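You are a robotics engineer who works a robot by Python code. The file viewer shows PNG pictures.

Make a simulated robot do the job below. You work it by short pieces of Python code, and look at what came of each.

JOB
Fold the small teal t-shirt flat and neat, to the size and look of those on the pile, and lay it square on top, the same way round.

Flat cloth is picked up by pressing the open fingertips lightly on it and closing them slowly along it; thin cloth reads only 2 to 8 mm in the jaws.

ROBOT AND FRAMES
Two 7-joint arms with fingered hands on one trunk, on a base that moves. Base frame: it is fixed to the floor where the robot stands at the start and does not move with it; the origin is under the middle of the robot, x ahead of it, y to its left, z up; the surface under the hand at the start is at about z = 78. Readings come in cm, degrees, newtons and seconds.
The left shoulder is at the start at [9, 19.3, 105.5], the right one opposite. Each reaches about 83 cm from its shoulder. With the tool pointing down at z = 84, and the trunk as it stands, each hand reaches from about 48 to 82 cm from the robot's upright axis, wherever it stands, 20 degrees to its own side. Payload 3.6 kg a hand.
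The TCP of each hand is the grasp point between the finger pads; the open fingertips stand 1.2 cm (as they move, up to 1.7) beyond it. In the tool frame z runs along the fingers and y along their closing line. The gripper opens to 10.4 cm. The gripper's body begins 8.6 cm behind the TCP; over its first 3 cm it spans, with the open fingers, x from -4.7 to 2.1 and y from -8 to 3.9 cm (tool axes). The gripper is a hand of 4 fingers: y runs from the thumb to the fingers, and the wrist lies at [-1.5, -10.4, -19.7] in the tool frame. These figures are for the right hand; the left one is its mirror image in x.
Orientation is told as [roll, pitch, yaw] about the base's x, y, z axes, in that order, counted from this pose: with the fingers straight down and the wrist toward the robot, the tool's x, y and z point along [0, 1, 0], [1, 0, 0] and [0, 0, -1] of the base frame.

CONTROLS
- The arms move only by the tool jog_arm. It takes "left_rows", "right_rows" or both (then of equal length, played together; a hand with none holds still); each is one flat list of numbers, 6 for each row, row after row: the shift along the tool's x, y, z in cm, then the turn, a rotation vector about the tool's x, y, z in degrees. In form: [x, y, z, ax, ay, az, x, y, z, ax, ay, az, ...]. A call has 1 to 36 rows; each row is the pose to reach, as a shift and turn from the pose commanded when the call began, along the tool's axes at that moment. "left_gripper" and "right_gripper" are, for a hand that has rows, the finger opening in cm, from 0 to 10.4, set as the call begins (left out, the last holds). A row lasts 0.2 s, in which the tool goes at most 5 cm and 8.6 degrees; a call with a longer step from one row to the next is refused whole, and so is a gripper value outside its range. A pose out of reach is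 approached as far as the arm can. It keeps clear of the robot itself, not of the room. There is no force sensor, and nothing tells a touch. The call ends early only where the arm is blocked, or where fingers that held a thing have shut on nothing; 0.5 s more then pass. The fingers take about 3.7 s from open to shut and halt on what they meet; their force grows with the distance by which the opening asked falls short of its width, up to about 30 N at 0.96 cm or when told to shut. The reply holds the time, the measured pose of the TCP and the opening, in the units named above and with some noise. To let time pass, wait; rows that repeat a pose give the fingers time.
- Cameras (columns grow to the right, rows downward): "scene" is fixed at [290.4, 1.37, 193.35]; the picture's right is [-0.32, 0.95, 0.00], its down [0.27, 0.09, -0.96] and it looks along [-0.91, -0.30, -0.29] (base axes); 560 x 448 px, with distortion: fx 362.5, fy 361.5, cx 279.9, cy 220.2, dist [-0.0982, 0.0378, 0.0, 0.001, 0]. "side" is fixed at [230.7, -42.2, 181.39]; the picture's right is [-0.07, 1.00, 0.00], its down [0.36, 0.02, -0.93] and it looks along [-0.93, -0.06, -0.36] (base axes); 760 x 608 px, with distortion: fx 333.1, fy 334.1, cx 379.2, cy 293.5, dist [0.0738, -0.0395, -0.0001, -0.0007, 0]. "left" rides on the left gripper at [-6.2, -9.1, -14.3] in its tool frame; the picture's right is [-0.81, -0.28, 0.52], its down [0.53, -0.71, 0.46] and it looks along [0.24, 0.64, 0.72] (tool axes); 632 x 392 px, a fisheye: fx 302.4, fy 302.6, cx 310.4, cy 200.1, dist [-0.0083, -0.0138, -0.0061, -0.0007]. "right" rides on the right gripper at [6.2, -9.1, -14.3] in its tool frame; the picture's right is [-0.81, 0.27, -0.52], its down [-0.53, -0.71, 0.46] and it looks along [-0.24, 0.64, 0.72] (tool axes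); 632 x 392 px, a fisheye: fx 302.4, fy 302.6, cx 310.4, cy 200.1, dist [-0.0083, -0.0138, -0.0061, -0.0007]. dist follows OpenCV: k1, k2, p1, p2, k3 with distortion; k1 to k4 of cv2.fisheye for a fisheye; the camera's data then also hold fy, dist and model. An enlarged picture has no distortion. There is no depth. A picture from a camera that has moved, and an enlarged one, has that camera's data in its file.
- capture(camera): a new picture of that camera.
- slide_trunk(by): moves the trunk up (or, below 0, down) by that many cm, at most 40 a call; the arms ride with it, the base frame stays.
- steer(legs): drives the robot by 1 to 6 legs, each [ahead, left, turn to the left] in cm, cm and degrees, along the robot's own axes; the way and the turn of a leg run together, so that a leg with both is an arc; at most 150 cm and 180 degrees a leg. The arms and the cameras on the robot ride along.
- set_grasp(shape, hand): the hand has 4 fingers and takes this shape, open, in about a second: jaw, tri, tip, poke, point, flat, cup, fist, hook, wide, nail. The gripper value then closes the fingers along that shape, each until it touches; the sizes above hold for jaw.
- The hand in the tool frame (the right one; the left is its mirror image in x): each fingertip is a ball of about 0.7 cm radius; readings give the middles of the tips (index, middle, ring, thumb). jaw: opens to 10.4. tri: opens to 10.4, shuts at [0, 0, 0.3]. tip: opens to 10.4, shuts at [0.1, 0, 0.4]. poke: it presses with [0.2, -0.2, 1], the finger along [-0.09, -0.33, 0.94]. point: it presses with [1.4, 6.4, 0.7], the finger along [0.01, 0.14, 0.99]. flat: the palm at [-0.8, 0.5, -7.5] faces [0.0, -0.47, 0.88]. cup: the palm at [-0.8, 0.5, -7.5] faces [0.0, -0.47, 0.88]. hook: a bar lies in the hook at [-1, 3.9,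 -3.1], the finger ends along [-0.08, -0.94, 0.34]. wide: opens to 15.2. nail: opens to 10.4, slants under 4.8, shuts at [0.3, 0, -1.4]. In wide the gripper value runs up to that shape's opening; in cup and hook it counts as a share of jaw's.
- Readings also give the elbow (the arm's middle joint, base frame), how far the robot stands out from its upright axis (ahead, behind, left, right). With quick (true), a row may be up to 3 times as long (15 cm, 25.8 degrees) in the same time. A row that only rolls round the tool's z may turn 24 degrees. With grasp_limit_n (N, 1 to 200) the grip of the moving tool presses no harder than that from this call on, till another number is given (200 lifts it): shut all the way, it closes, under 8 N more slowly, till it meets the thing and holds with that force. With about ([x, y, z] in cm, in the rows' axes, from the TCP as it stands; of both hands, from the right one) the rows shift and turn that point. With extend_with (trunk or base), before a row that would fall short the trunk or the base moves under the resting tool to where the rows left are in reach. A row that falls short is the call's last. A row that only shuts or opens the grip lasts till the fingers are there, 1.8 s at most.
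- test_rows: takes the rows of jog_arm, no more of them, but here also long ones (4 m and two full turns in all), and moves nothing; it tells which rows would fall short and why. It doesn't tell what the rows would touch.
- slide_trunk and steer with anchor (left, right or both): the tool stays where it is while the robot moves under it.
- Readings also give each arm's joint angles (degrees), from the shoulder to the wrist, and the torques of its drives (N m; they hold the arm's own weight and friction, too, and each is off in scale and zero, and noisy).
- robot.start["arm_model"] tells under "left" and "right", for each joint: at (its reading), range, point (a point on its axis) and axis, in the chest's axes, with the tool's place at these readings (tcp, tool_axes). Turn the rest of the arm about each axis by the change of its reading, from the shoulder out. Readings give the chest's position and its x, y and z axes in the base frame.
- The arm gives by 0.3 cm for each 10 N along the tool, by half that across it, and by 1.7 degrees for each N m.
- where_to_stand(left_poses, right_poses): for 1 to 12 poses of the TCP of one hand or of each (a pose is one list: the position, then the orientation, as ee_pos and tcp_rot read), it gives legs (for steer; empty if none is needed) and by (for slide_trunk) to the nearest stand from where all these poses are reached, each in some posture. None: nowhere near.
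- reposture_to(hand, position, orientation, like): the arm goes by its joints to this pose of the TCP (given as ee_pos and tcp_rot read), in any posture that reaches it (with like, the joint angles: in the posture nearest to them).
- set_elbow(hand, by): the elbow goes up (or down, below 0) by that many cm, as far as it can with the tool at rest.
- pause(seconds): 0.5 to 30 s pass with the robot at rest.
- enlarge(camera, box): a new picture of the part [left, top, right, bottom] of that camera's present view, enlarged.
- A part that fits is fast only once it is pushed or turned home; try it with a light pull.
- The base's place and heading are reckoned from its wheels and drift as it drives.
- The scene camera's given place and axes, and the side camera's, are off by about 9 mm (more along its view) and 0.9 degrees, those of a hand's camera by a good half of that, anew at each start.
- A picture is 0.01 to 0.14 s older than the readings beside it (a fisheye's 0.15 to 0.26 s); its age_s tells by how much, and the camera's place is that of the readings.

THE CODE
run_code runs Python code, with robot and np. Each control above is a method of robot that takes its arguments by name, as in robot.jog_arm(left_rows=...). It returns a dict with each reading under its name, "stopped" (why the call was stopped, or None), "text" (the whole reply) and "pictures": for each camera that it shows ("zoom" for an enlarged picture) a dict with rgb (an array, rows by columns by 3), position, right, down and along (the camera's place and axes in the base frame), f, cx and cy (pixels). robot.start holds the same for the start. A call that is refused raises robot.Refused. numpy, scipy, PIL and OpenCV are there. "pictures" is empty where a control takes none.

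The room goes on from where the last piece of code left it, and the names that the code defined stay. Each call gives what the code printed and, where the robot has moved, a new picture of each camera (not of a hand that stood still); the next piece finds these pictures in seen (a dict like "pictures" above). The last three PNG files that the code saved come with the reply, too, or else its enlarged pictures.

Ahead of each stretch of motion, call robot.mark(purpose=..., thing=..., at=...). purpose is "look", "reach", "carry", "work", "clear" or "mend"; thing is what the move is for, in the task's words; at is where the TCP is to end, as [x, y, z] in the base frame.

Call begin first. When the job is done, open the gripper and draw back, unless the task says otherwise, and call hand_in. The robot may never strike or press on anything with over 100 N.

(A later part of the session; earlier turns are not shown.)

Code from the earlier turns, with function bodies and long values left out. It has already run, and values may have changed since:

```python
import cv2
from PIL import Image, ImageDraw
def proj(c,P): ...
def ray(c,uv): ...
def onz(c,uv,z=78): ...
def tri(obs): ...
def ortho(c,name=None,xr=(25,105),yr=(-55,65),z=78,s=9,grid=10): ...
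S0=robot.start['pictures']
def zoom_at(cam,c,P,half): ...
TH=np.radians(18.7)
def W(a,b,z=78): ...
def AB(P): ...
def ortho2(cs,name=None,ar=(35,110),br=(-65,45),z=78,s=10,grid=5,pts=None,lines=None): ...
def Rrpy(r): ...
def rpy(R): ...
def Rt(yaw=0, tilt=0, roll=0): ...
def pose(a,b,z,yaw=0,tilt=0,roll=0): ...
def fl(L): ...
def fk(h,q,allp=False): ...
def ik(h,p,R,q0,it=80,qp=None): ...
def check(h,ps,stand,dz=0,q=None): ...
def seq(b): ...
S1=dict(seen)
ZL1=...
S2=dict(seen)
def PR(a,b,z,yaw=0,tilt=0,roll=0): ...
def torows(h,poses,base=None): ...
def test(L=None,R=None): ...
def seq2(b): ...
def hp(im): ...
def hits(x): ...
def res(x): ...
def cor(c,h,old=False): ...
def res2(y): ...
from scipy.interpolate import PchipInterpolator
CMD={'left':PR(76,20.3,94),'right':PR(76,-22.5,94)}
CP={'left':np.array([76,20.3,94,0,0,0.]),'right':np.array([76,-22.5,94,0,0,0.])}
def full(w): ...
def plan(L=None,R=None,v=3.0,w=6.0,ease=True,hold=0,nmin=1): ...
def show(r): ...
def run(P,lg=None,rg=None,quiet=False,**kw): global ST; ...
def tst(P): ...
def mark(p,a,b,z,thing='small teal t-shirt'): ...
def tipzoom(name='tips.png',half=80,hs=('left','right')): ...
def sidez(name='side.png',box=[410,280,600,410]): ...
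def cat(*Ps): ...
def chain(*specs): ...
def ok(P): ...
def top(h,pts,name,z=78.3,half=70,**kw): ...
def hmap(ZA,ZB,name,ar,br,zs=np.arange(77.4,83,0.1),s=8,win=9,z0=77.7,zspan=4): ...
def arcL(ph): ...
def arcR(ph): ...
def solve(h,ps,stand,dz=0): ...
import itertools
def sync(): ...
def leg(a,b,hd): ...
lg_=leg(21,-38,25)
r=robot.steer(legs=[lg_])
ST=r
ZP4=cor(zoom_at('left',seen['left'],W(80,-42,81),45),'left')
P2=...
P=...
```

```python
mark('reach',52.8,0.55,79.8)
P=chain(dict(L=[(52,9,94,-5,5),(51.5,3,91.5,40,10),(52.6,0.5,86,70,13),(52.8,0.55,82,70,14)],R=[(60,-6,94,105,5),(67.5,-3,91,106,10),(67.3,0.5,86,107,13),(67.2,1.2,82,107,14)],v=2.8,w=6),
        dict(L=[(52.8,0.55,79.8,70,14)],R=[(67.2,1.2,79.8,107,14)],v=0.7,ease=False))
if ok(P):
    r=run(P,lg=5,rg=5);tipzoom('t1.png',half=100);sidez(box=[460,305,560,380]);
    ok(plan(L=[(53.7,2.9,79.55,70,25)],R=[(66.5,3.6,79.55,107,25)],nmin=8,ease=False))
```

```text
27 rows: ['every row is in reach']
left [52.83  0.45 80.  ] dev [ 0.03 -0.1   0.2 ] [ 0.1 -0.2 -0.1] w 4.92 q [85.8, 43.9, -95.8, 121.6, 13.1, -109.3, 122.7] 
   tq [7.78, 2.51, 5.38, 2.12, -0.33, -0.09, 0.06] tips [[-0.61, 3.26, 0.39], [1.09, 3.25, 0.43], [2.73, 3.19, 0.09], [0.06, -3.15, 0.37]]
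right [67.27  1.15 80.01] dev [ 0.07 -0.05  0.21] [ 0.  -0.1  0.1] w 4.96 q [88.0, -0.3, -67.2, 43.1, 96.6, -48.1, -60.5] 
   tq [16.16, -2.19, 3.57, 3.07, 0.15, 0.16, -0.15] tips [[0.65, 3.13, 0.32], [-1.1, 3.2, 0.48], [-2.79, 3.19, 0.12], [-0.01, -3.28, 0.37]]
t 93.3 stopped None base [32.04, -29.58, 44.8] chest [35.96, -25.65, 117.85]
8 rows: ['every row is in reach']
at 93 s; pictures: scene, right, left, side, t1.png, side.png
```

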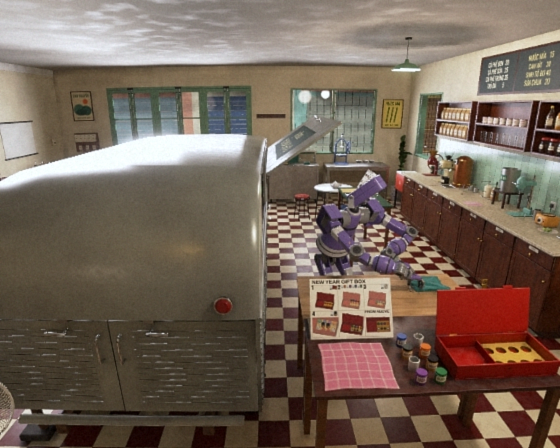

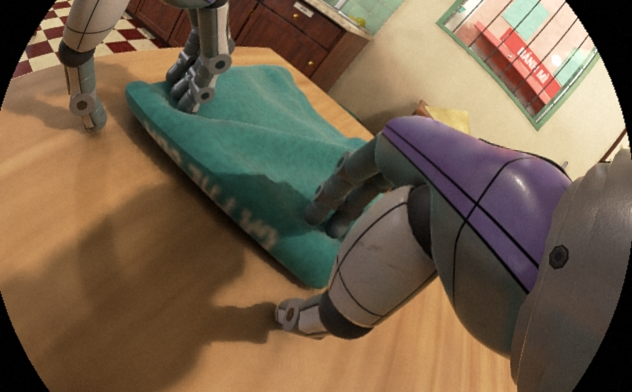

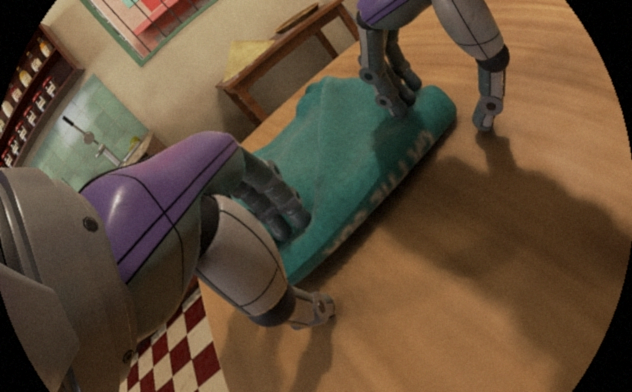

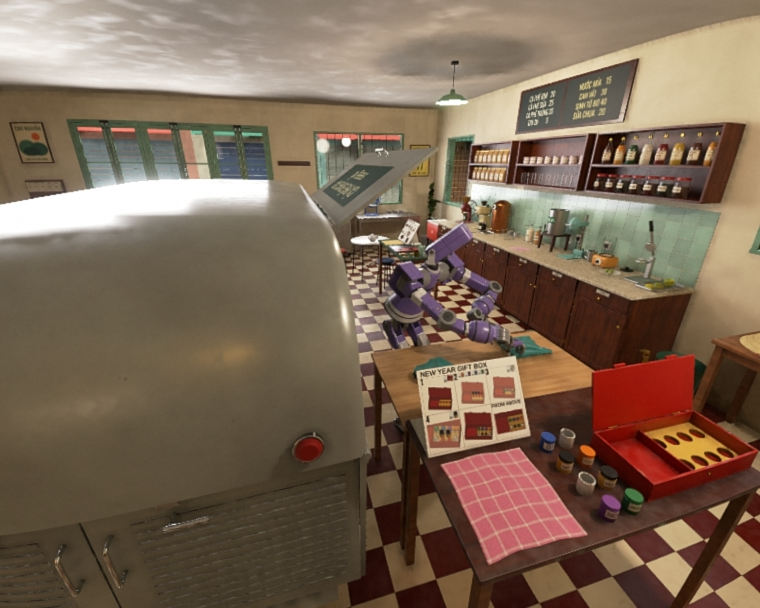

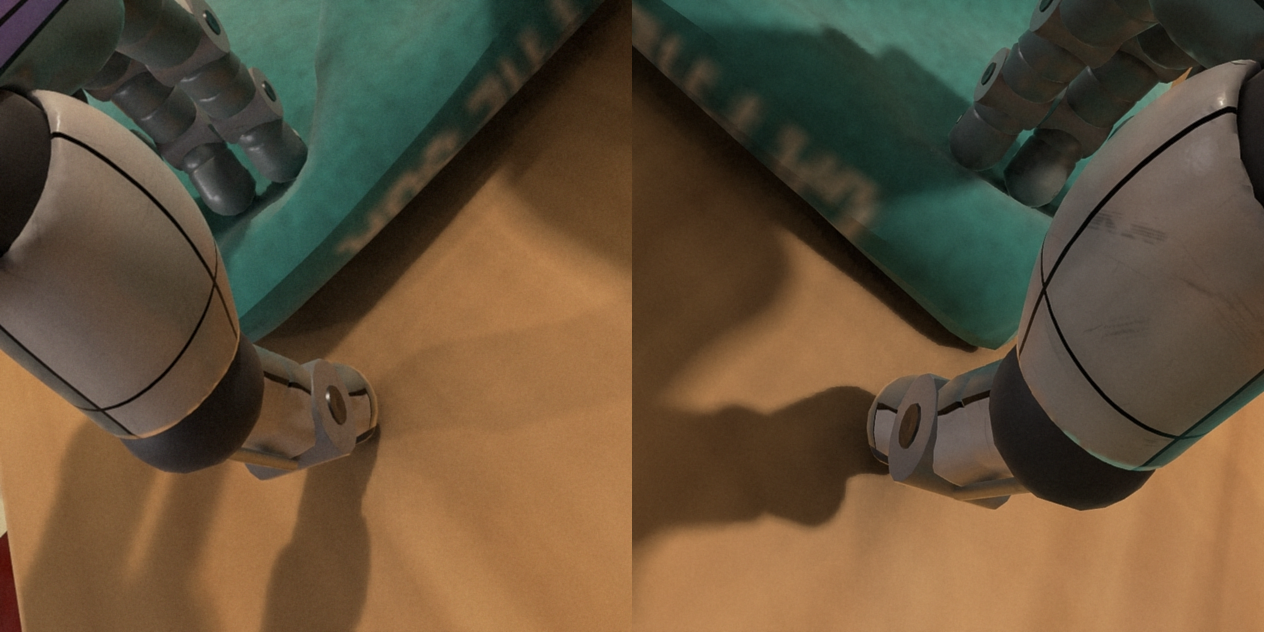

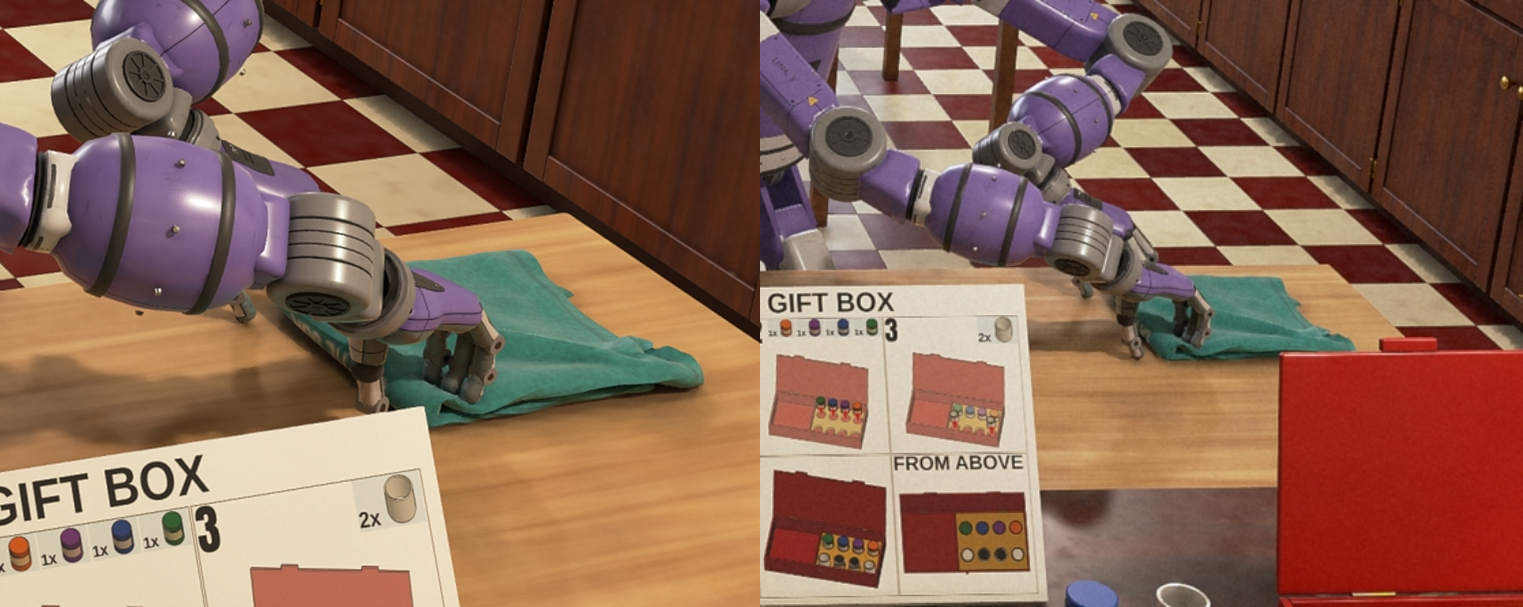

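```python
mark('work',53.7,2.9,79.6)
P=plan(L=[(53.25,1.7,79.6,70,17),(53.7,2.9,79.5,70,24)],R=[(66.85,2.4,79.6,107,17),(66.5,3.6,79.5,107,24)],nmin=8,ease=False,hold=3)
r=run(P,lg=0,rg=0);tipzoom('t1.png',half=100);sidez(box=[460,305,560,380]);
```

```text
left [53.75  2.81 79.77] dev [ 0.05 -0.09  0.27] [-0.  -0.2 -0.1] w 0.0 q [85.6, 42.0, -100.5, 117.2, 3.4, -111.7, 123.7] 
   tq [6.74, 1.77, 3.94, 2.07, 0.09, -0.01, 0.0] tips [[-0.69, 0.56, 0.53], [1.15, 0.57, 0.45], [2.71, 0.01, -0.01], [-0.14, -1.23, 0.32]]
right [66.49  3.63 79.93] dev [-0.01  0.03  0.43] [-0.3 -0.   0. ] w 0.0 q [88.0, -3.1, -71.6, 34.4, 119.7, -43.2, -79.7] 
   tq [13.37, -0.32, 2.09, 2.05, -0.41, 0.01, -0.2] tips [[0.62, 0.38, 0.43], [-0.98, 0.55, 0.37], [-2.75, -0.02, 0.03], [0.12, -1.36, 0.3]]
t 96.0 stopped None base [32.04, -29.58, 44.8] chest [35.96, -25.65, 117.83]
at 97 s; pictures: scene, right, left, side, t1.png, side.png
```

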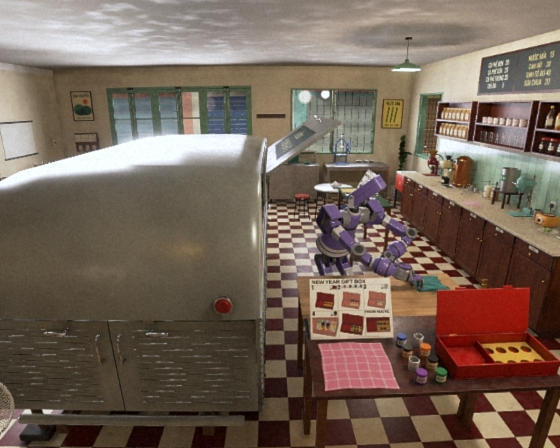

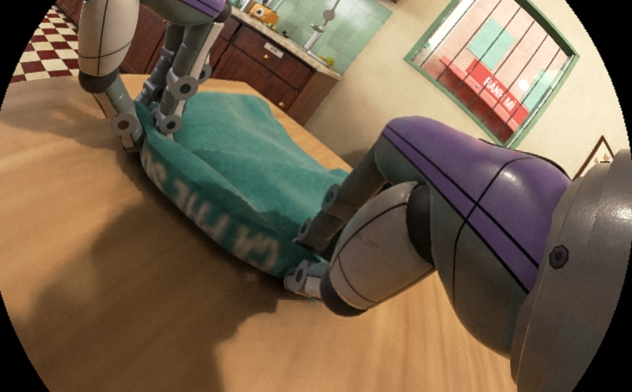

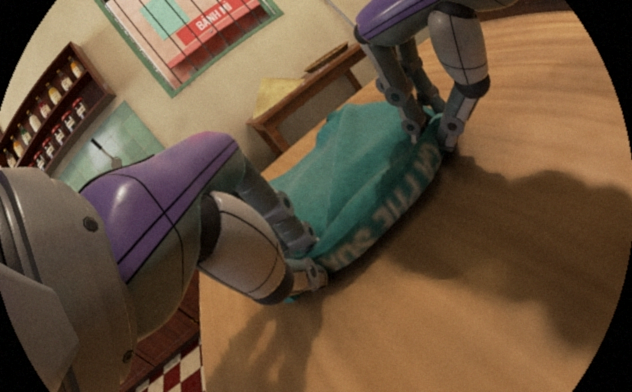

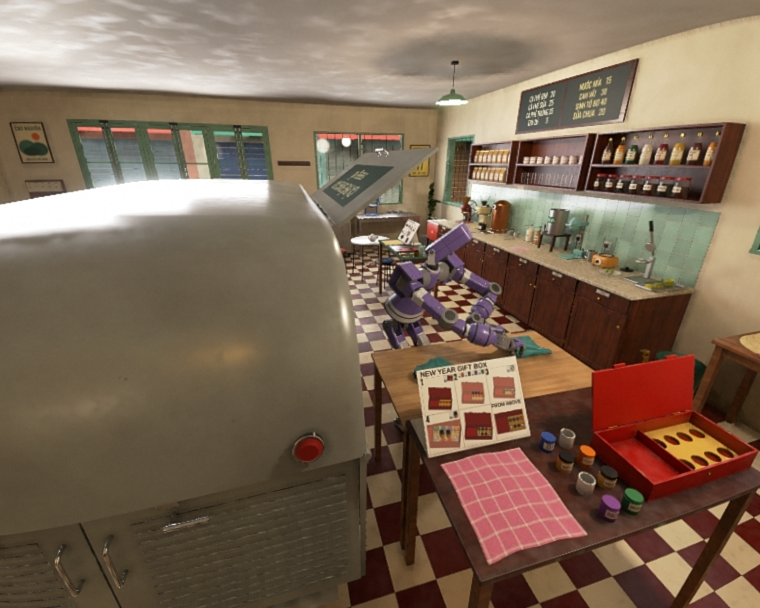

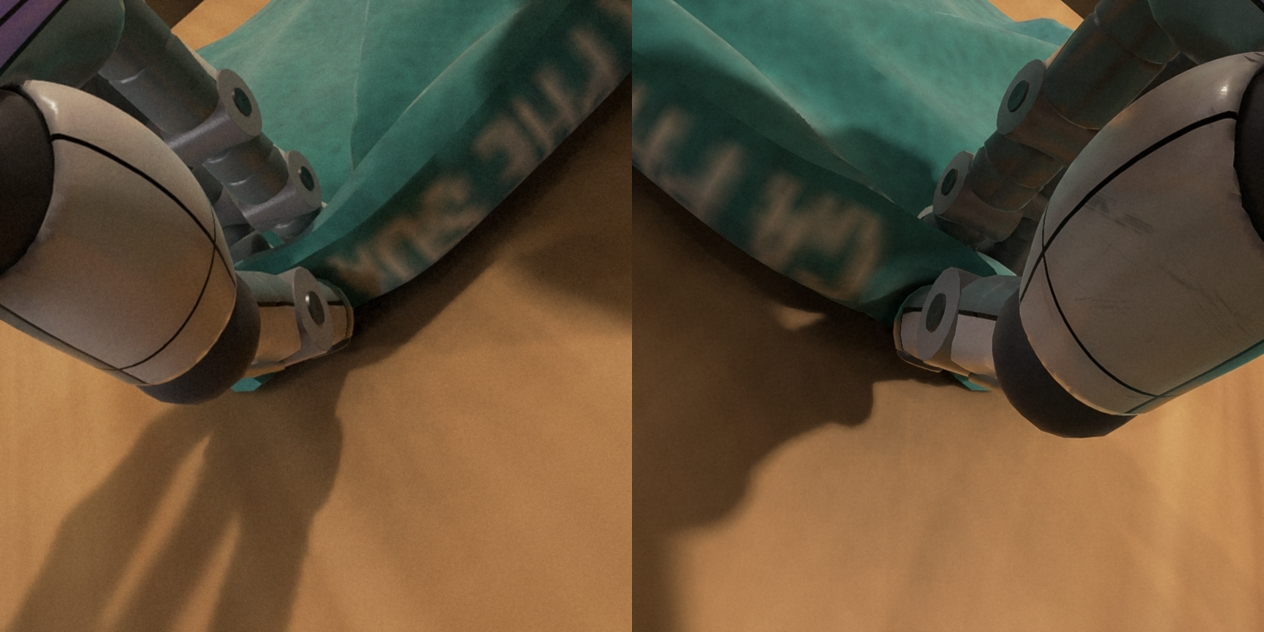

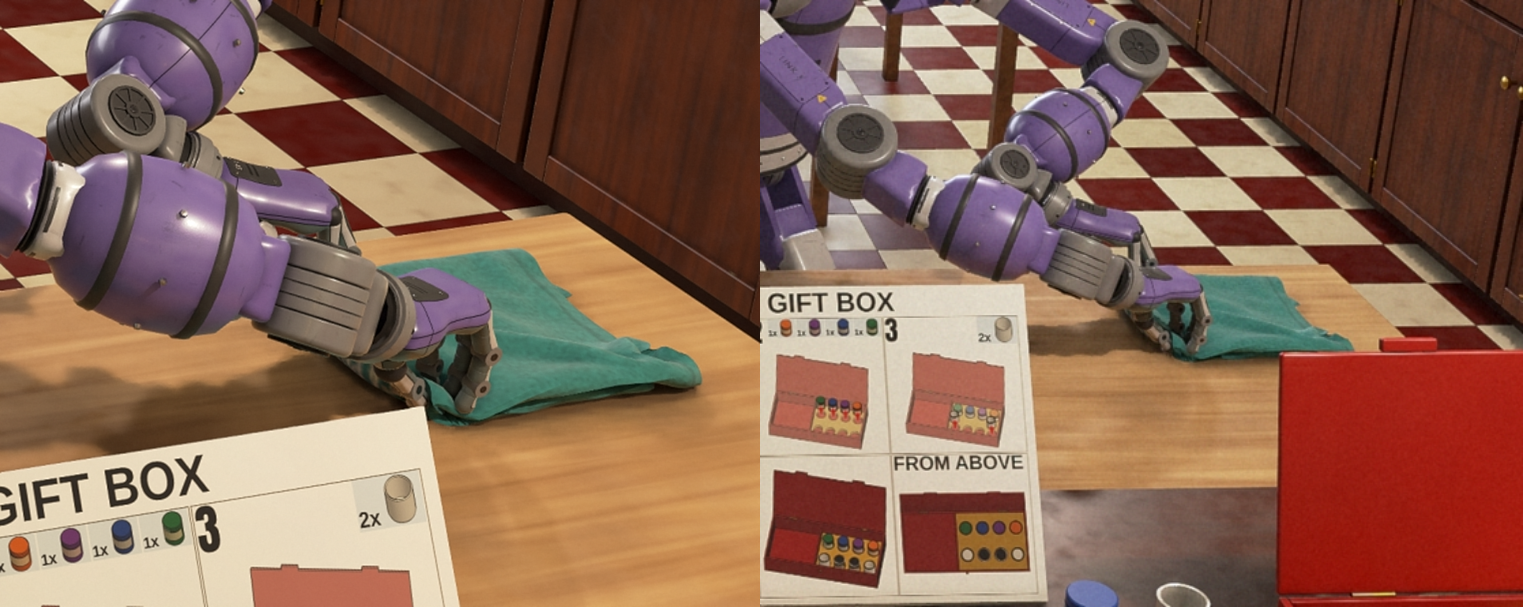

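```python
mark('carry',53.3,2,106)
P=plan(L=[(53.5,2.9,83,70,20),(53.3,2.9,92,71,10),(53.3,2.5,106,72,3)],R=[(66.6,3.5,83,107,20),(66.8,3.3,92,107,10),(66.8,2.5,106,107,3)],v=1.8)
if ok(P):
    r=run(P);tipzoom('t1.png',half=130);sidez(box=[460,275,570,375]);
```

```text
17 rows: ['every row is in reach']
left [ 53.37   2.42 106.05] dev [ 0.07 -0.08  0.05] [-0.1 -0.2  0.2] w 0.0 q [130.0, 51.9, -86.4, 127.1, 66.7, -114.3, 111.6] 
   tq [9.09, -0.34, 6.67, -1.22, -0.6, -0.48, 0.09] tips [[-0.69, 0.49, 0.48], [0.93, 0.48, 0.58], [2.71, 0.01, -0.01], [-0.09, -1.33, 0.46]]
right [ 66.8    2.4  106.01] dev [-0.   -0.1   0.01] [-0.  -0.2 -0.2] w 0.0 q [126.8, -1.9, -89.0, 47.3, 117.9, -62.5, -35.6] 
   tq [18.99, 1.57, 5.7, -1.01, 0.09, 0.52, -0.11] tips [[0.62, 0.38, 0.43], [-1.35, 0.28, 0.39], [-2.75, -0.02, 0.03], [0.12, -1.36, 0.3]]
t 100.4 stopped None base [32.04, -29.58, 44.8] chest [35.98, -25.59, 117.85]
at 101 s; pictures: scene, right, left, side, t1.png, side.png
```

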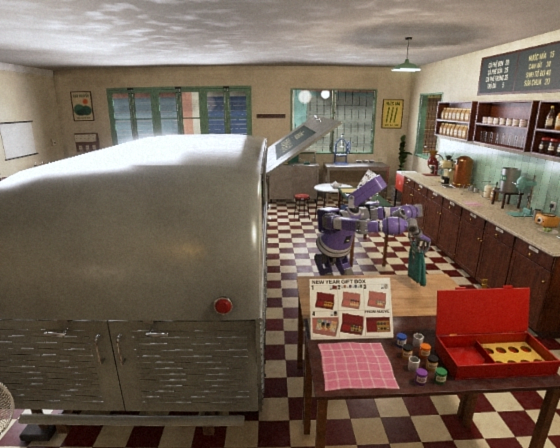

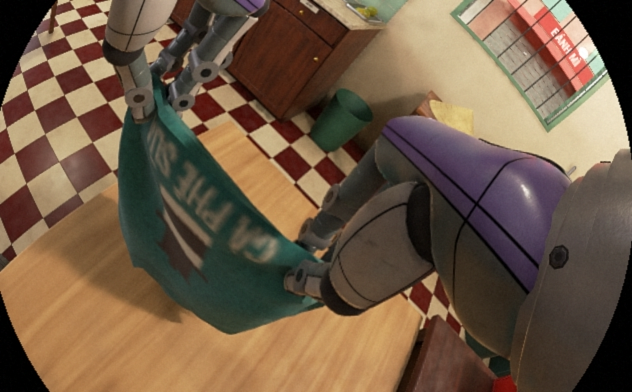

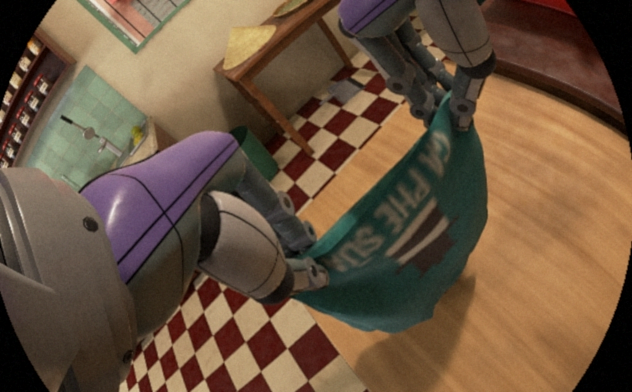

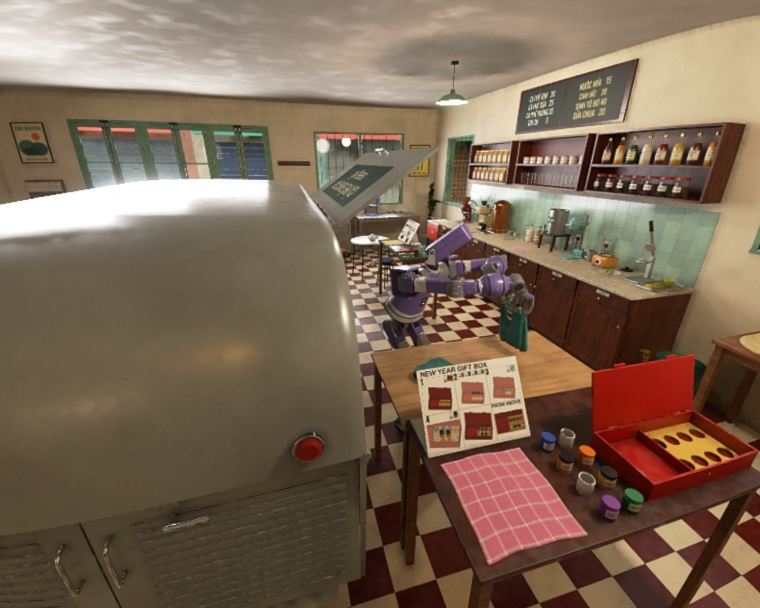

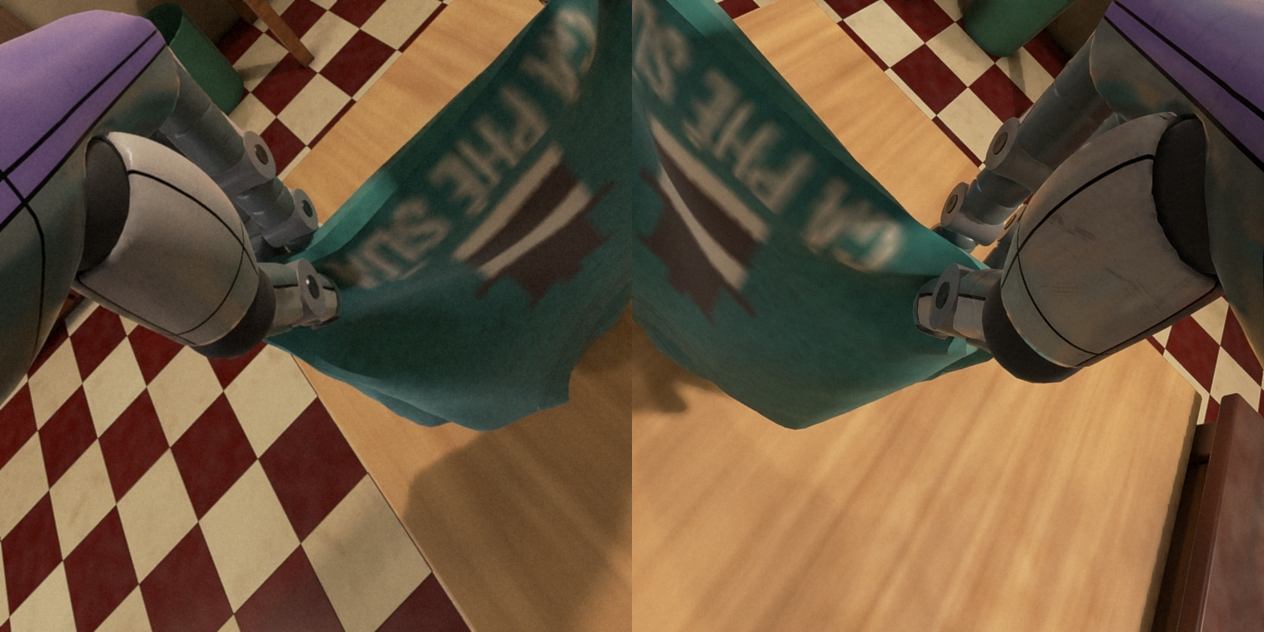

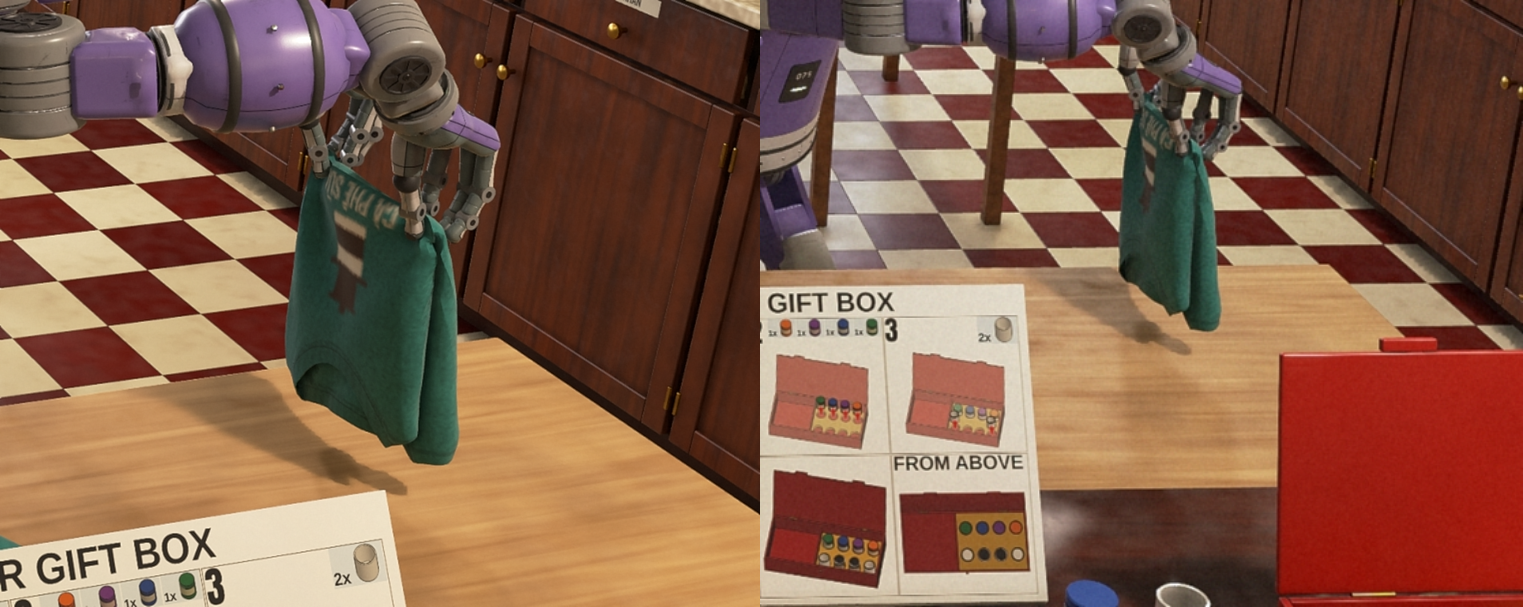

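```python
def pair(ca,cb,z,dirn,tilt,half=6.75,toe=17.5):
    n=np.array([-np.sin(np.radians(dirn)),np.cos(np.radians(dirn))])
    return (ca+half*n[0],cb+half*n[1],z,dirn-toe,tilt),(ca-half*n[0],cb-half*n[1],z,dirn+toe,tilt)
ps=[pair(63,-54,108,24,0),pair(75,-48.5,96,24,-5),pair(86.4,-43.6,86.5,24,-18),pair(88,-43,92,24,-10)]
for st in itertools.product((17,20,23),(-38,-42),(0,8,14)):
    s=''
    for i,h in enumerate(('left','right')):
        o=solve(h,[p[i] for p in ps],st);s+=' | '+' '.join('%4.0f'%(x[1] if x[0]<0.2 else -x[0]) for x in o)
    print(st,s,np.round(o[0][3]))
# side of the steel machine from two earlier views
Image.fromarray(np.hstack([cv2.resize(S1['right']['rgb'],None,fx=1.3,fy=1.3),cv2.resize(S2['right']['rgb'],None,fx=1.3,fy=1.3)])).save('a.png')
for px in [(266,150),(266,250),(264,320),(262,405)]:
    w=AB(ray(S0['scene'],px));p=AB(np.array(S0['scene']['position']));print(px,[np.round(p+w*(a-p[0])/w[0]) for a in(110,40)])
for px in [(350,300),(366,455)]:
    w=AB(ray(S0['side'],px));p=AB(np.array(S0['side']['position']));print(px,[np.round(p+w*(b-p[1])/w[1]) for b in(-95,-100)])
```

```text
(17, -38, 0)  |   18   19   20   26 |   31   39   -3   -2 [ 40. -84. 113.]
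(17, -38, 8)  |   19   22   -3    7 |   26   39   -1    5 [ 39. -85. 114.]
(17, -38, 14)  |   13   17   -8  -11 |   24   41   16   26 [ 36. -85. 121.]
(17, -42, 0)  |   18   19   27   32 |   29   39   -3   -3 [ 42. -87. 114.]
(17, -42, 8)  |   20   22   -0   16 |   24   39   -1   -3 [ 42. -87. 114.]
(17, -42, 14)  |   21   23   -6   -6 |   21   39   13   25 [ 41. -88. 116.]
(20, -38, 0)  |   18   18   28   30 |   25   38   -1   12 [ 40. -85. 114.]
(20, -38, 8)  |   19   20   12   18 |   20   39   26   34 [ 39. -86. 116.]
(20, -38, 14)  |   14   19   -8    5 |   18   39   37   39 [ 36. -85. 123.]
(20, -42, 0)  |   18   18   31   29 |   22   38   -1    7 [ 43. -88. 114.]
(20, -42, 8)  |   19   20   20   24 |   17   38   23   32 [ 43. -88. 114.]
(20, -42, 14)  |   21   22    5   13 |   14   38   36   40 [ 40. -89. 120.]
(23, -38, 0)  |   17   17   28   26 |   19   38   28   36 [ 41. -86. 114.]
(23, -38, 8)  |   19   19   20   23 |   14   36   38   39 [ 38. -87. 120.]
(23, -38, 14)  |   13   21    9   14 |   12   32   38   39 [ 36. -85. 124.]
(23, -42, 0)  |   17   17   28   27 |   16   38   25   34 [ 44. -89. 114.]
(23, -42, 8)  |   19   19   26   30 |   11   35   38   39 [ 44. -89. 115.]
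(23, -42, 14)  |   20   21   16   20 |    9   31   38   39 [ 39. -89. 123.]
(266, 150) [array([110., -97., 177.]), array([  40., -100.,  170.])]
(266, 250) [array([110., -98., 128.]), array([  40., -100.,  101.])]
(264, 320) [array([110., -99.,  89.]), array([  40., -102.,   44.])]
(262, 405) [array([ 110., -101.,   31.]), array([  40., -105.,  -38.])]
(350, 300) [array([ 91., -95., 135.]), array([ 121., -100.,  147.])]
(366, 455) [array([115., -95.,  85.]), array([ 139., -100.,  111.])]
at 101 s; pictures: a.png
```

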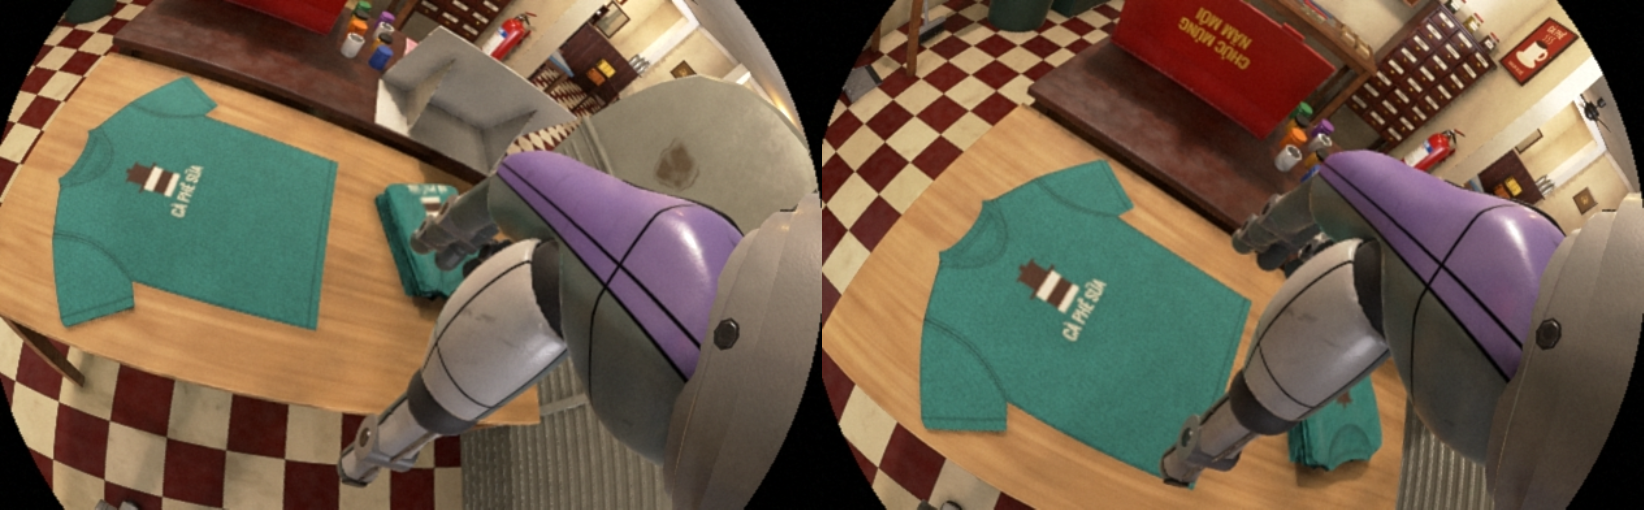

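```python
zz=robot.enlarge(camera='scene',box=[240,230,330,320])['pictures']['zoom']
I=Image.fromarray(zz['rgb']);D=ImageDraw.Draw(I)
for P_ in [W(42.3,-72.5,77.8),W(42.3,-97,100),W(42.3,-90,100),W(110,-97,100)]:
    u=proj(zz,P_);D.ellipse([u[0]-3,u[1]-3,u[0]+3,u[1]+3],fill=(255,0,0))
I.save('a.png')
for st in [(22,-35,2),(22,-35,6),(22,-33,2),(21,-36,4)]:
    s=''
    for i,h in enumerate(('left','right')):
        o=solve(h,[p[i] for p in ps],st);s+=' | '+' '.join('%4.0f'%(x[1] if x[0]<0.2 else -x[0]) for x in o)
    print(st,s,np.round(o[0][3]))
```

```text
(22, -35, 2)  |   18   17   23   27 |   22   39   27   34 [ 39. -84. 114.]
(22, -35, 6)  |   16   19   16   20 |   20   40   35   39 [ 37. -84. 118.]
(22, -33, 2)  |   16   17   20   23 |   24   39   26   34 [ 37. -82. 115.]
(21, -36, 4)  |   18   18   19   23 |   22   39   24   32 [ 39. -84. 115.]
at 101 s; pictures: a.png
```

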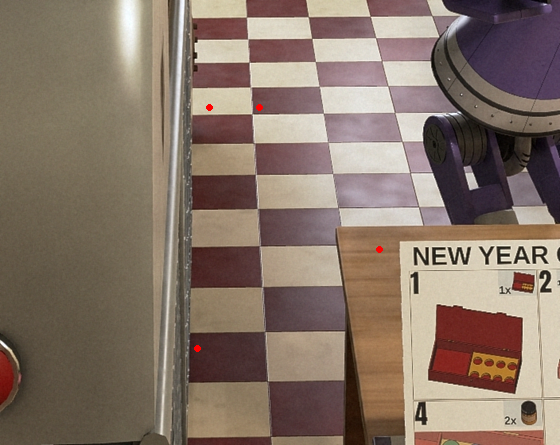

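```python
mark('carry',62,-54,109)
lg_=leg(22,-33.5,2);print(lg_)
r=robot.steer(legs=[lg_]);ST=r;print(r['stopped'],r['robot x, y, heading'],r['stands out']);sync()
```

```text
[2.2810201069419955, 4.404423102462918, -24.099999999999998]
None [32.08, -24.41, 21.4] [64.0, 26.0, 48.0, 26.0]
[ 6.79e+01 -9.00e+00  1.06e+02  4.85e+01  3.10e+00 -1.00e-01] [ 8.02e+01 -1.43e+01  1.06e+02  8.39e+01  2.90e+00 -1.00e-01]
at 103 s; pictures: scene, right, left, side
```

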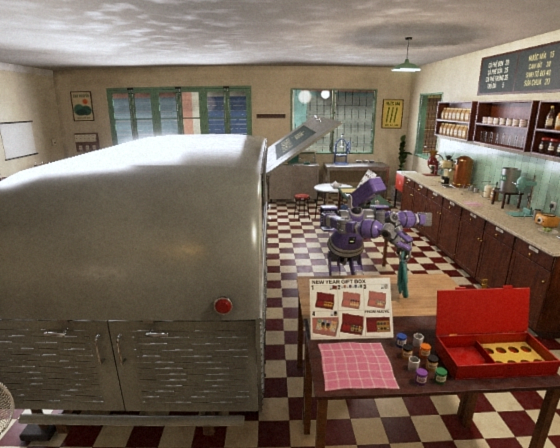

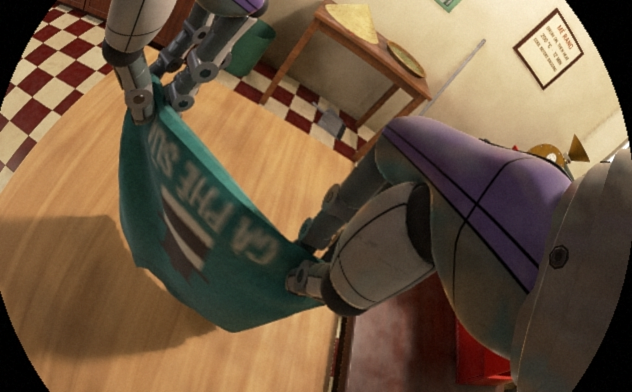

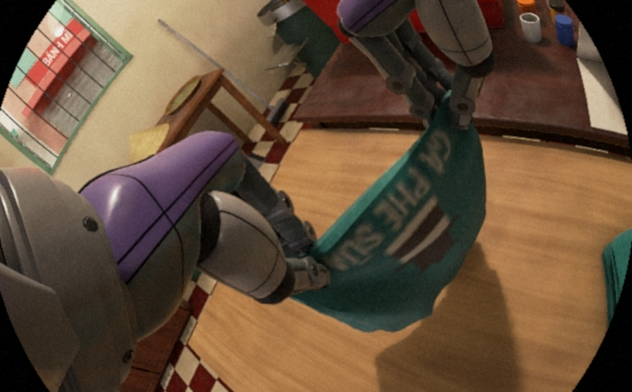

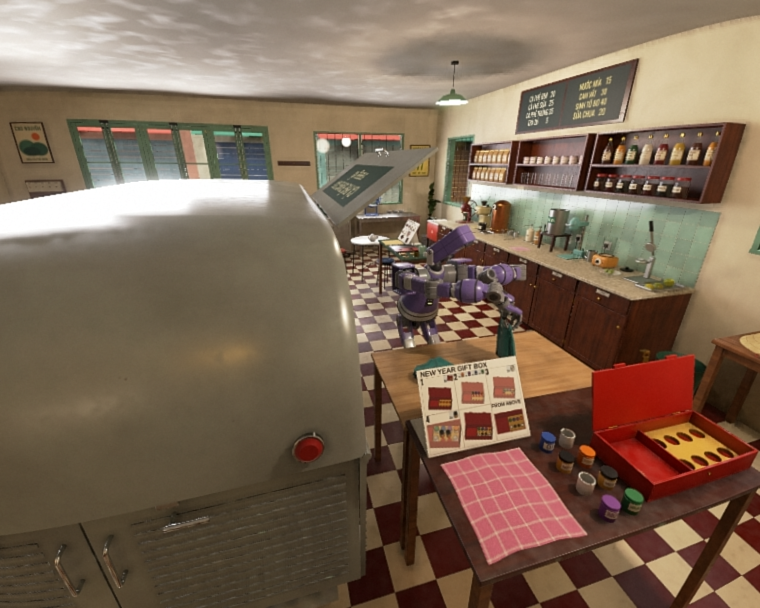

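```python
def curpair():
    L,R=CP['left'],CP['right'];d=L[:2]-R[:2]
    return np.array([(L[0]+R[0])/2,(L[1]+R[1])/2,(L[2]+R[2])/2,np.degrees(np.arctan2(-d[0],d[1])),(L[4]+R[4])/2,np.linalg.norm(d)/2,(R[3]-L[3])/2])
def pplan(wps,v=2.0,w=4.0,ease=True):
    c=curpair();A=[c]
    for x in wps: A.append(np.r_[x,A[-1][len(x):]])
    A=np.array(A);d=np.maximum(np.linalg.norm(np.diff(A[:,:3],axis=0),axis=1)/v,np.linalg.norm(np.diff(A[:,3:5],axis=0),axis=1)/w)
    t=np.r_[0,np.cumsum(np.maximum(d,1e-3))];n=int(np.ceil(t[-1]))+(3 if ease else 0);sp=np.ones(n)
    if ease and n>6: sp[:3]=[.3,.6,.85];sp[-3:]=[.75,.5,.2]
    U=PchipInterpolator(t,A)(np.minimum(np.cumsum(sp)/sp.sum()*t[-1],t[-1]))
    X=[pair(*u) for u in U];return {'left':[full(x[0]) for x in X],'right':[full(x[1]) for x in X]}
print(np.round(curpair(),1))
mark('carry',62,-54,109)
ok(pplan([(65,-31,109,42,2),(61,-55,109,24,0),(75,-48.5,96,24,-5),(86.4,-43.6,86.5,24,-18),(88,-43,92,24,-10)],v=4,w=8))
P=pplan([(65,-31,109,42,2)],v=2.2,w=3)
if ok(P):
    r=run(P)
    TL=top('left',[(85,-45),(70,-53),(76,-50)],'o_l.png',half=70,br=(-70,-25),ar=(55,100),z=83.5,s=20)
    ortho2([cor(ZL1[-1],'left',True)],'o_r.png',br=(-70,-25),ar=(55,100),z=83.5,s=20);
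```

```text
[ 74.  -11.7 106.   66.6   3.    6.7  17.7]
25 rows: ['every row is in reach']
13 rows: ['every row is in reach']
left [ 60.55 -26.02 109.01] dev [ 0.06 -0.02  0.01] [-0.2  0.1  0.2] w 0.0 q [149.8, 27.7, -92.4, 134.3, 86.9, -102.6, 123.9] 
   tq [8.81, 0.92, 5.47, -2.4, -0.51, -0.51, -0.01] tips [[-0.69, 0.49, 0.48], [0.87, 0.41, 0.53], [2.71, 0.01, -0.01], [-0.33, -1.21, 0.4]]
right [ 69.53 -35.98 109.01] dev [0.03 0.02 0.01] [ 0.  -0.3  0.1] w 0.0 q [144.2, 47.4, -99.8, 115.1, 102.1, -53.1, 12.0] 
   tq [13.51, -1.65, 7.11, -2.5, -0.35, 0.5, -0.13] tips [[0.61, 0.39, 0.38], [-1.43, 0.31, 0.48], [-2.75, -0.02, 0.03], [-0.05, -1.4, 0.35]]
t 106.6 stopped None base [32.09, -24.4, 21.4] chest [36.7, -22.55, 117.81]
at 107 s; pictures: scene, right, left, side, o_l.png, o_r.png
```

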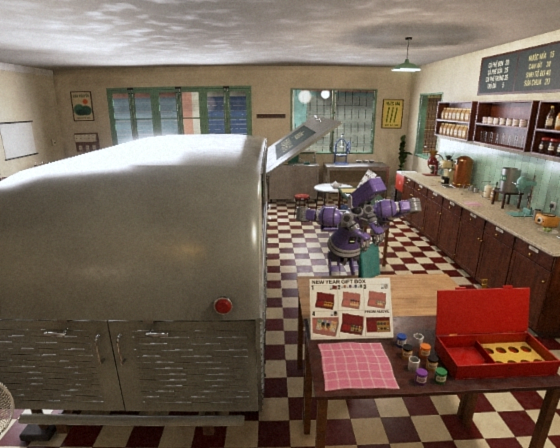

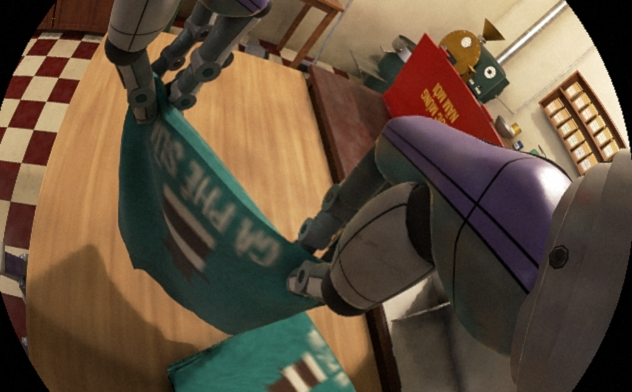

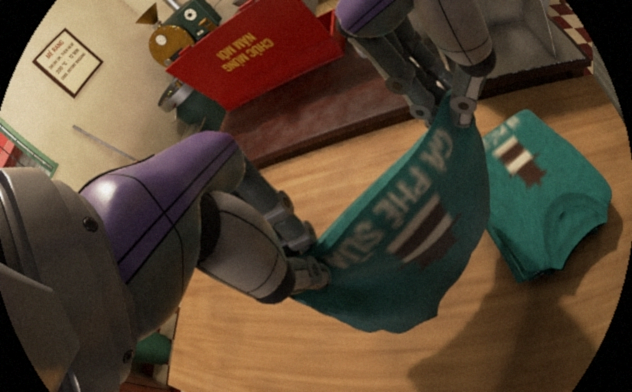

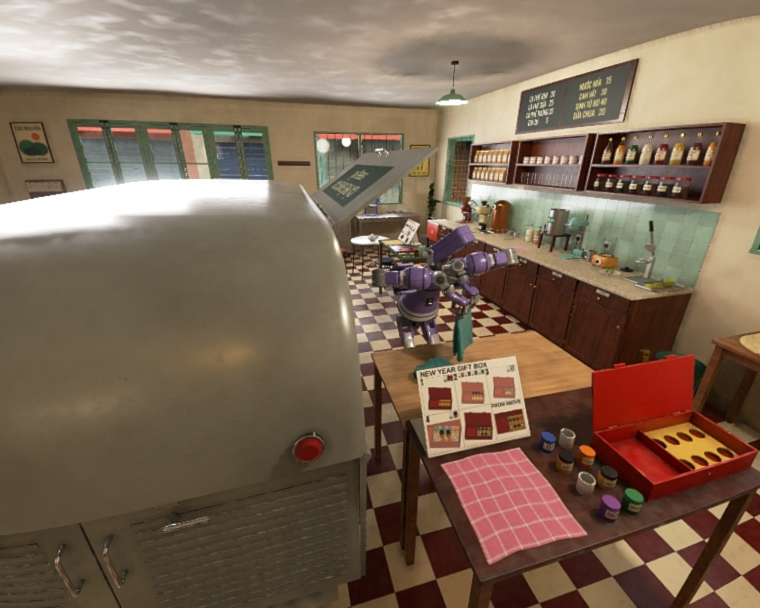

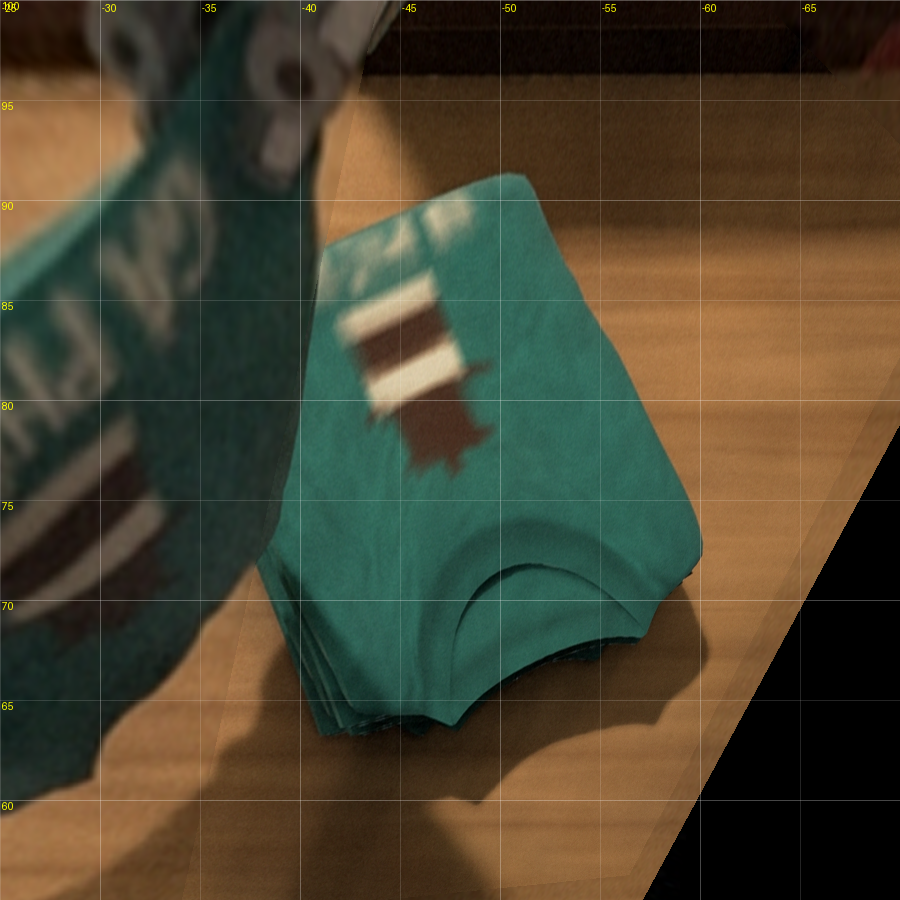

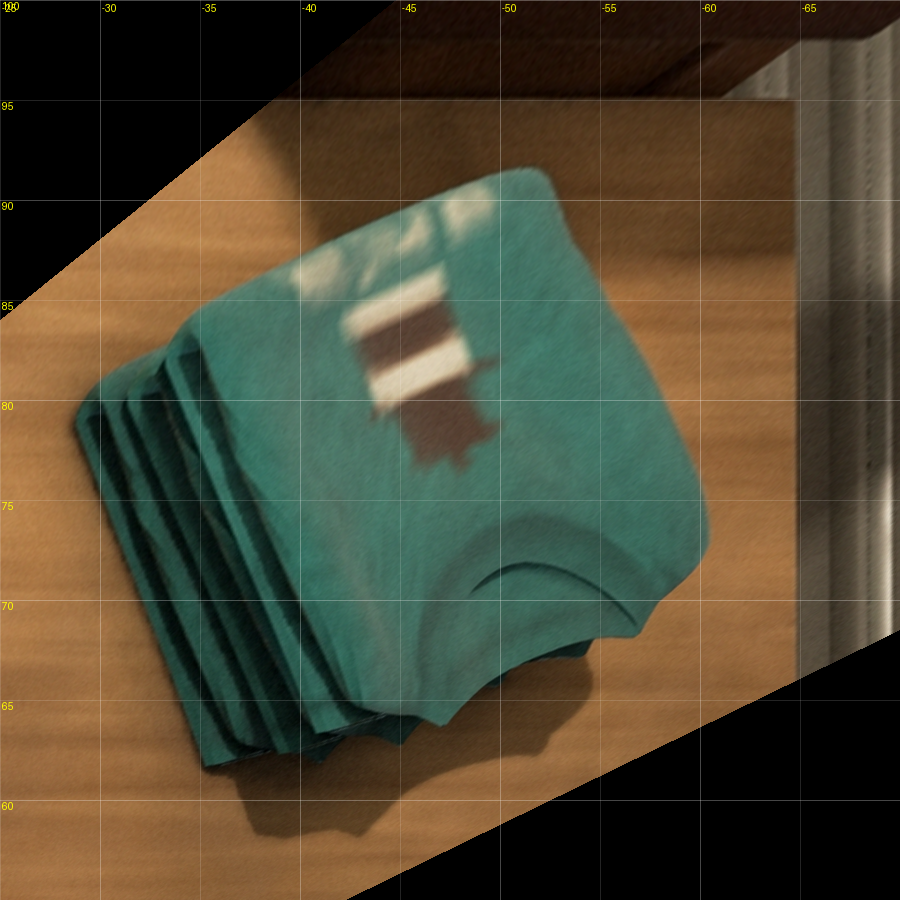

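```python
print(np.round(curpair(),1),ST['time'])
PD=24.0;EU=np.array([np.cos(np.radians(PD)),np.sin(np.radians(PD))]);EN=np.array([-EU[1],EU[0]])
def un(u,n=-74.9): return tuple(u*EU+n*EN)
mark('carry',*un(36.5),109)
P=pplan([(*un(38,-62),109.3,31,1),(*un(36.5),108.5,24,0)],v=2.0,w=3)
if ok(P):
    r=run(P);print(r['right_elbow'],AB(np.array(r['right_elbow'])))
    ok(pplan([(*un(39.3),105.3,24,-1),(*un(49),95,24,-8),(*un(55),89,24,-16),(*un(58.5),86.3,24,-21),(*un(61.5),85.6,24,-24)]))
    a=robot.enlarge(camera='side',box=[385,280,485,390])['pictures']['zoom'];b=robot.enlarge(camera='scene',box=[255,190,400,300])['pictures']['zoom']
    Image.fromarray(np.hstack([a['rgb'],cv2.resize(b['rgb'],a['rgb'].shape[1::-1])])).save('a.png')
```

```text
[ 65.  -31.  109.   42.    2.    6.7  17.7] 106.6
16 rows: ['every row is in reach']
left [ 61.06 -47.44 108.5 ] dev [-0.01 -0.01  0.  ] [ 0.1 -0.  -0.1] w 0.0 q [147.4, -6.3, -90.6, 104.0, 83.6, -94.0, 113.1] 
   tq [9.47, 3.76, 6.76, -2.77, -0.58, -0.41, 0.03] tips [[-0.69, 0.49, 0.48], [0.87, 0.41, 0.53], [2.71, 0.01, -0.01], [-0.33, -1.21, 0.4]]
right [ 66.51 -59.72 108.47] dev [-0.03  0.01 -0.03] [-0.1 -0.3 -0.1] w 0.0 q [150.0, 85.4, -101.1, 120.1, 104.4, -69.5, -2.8] 
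   tq [8.13, -6.09, 7.5, -1.53, -0.23, 0.53, -0.15] tips [[0.57, 0.33, 0.45], [-1.21, 0.44, 0.52], [-2.75, -0.02, 0.03], [-0.07, -1.39, 0.37]]
t 111.3 stopped None base [32.09, -24.4, 21.4] chest [36.67, -22.56, 117.93]
[61.2, -66.7, 119.4] [ 36.58438253 -82.80044055 119.4       ]
21 rows: ['every row is in reach']
at 112 s; pictures: scene, right, left, side, a.png
```

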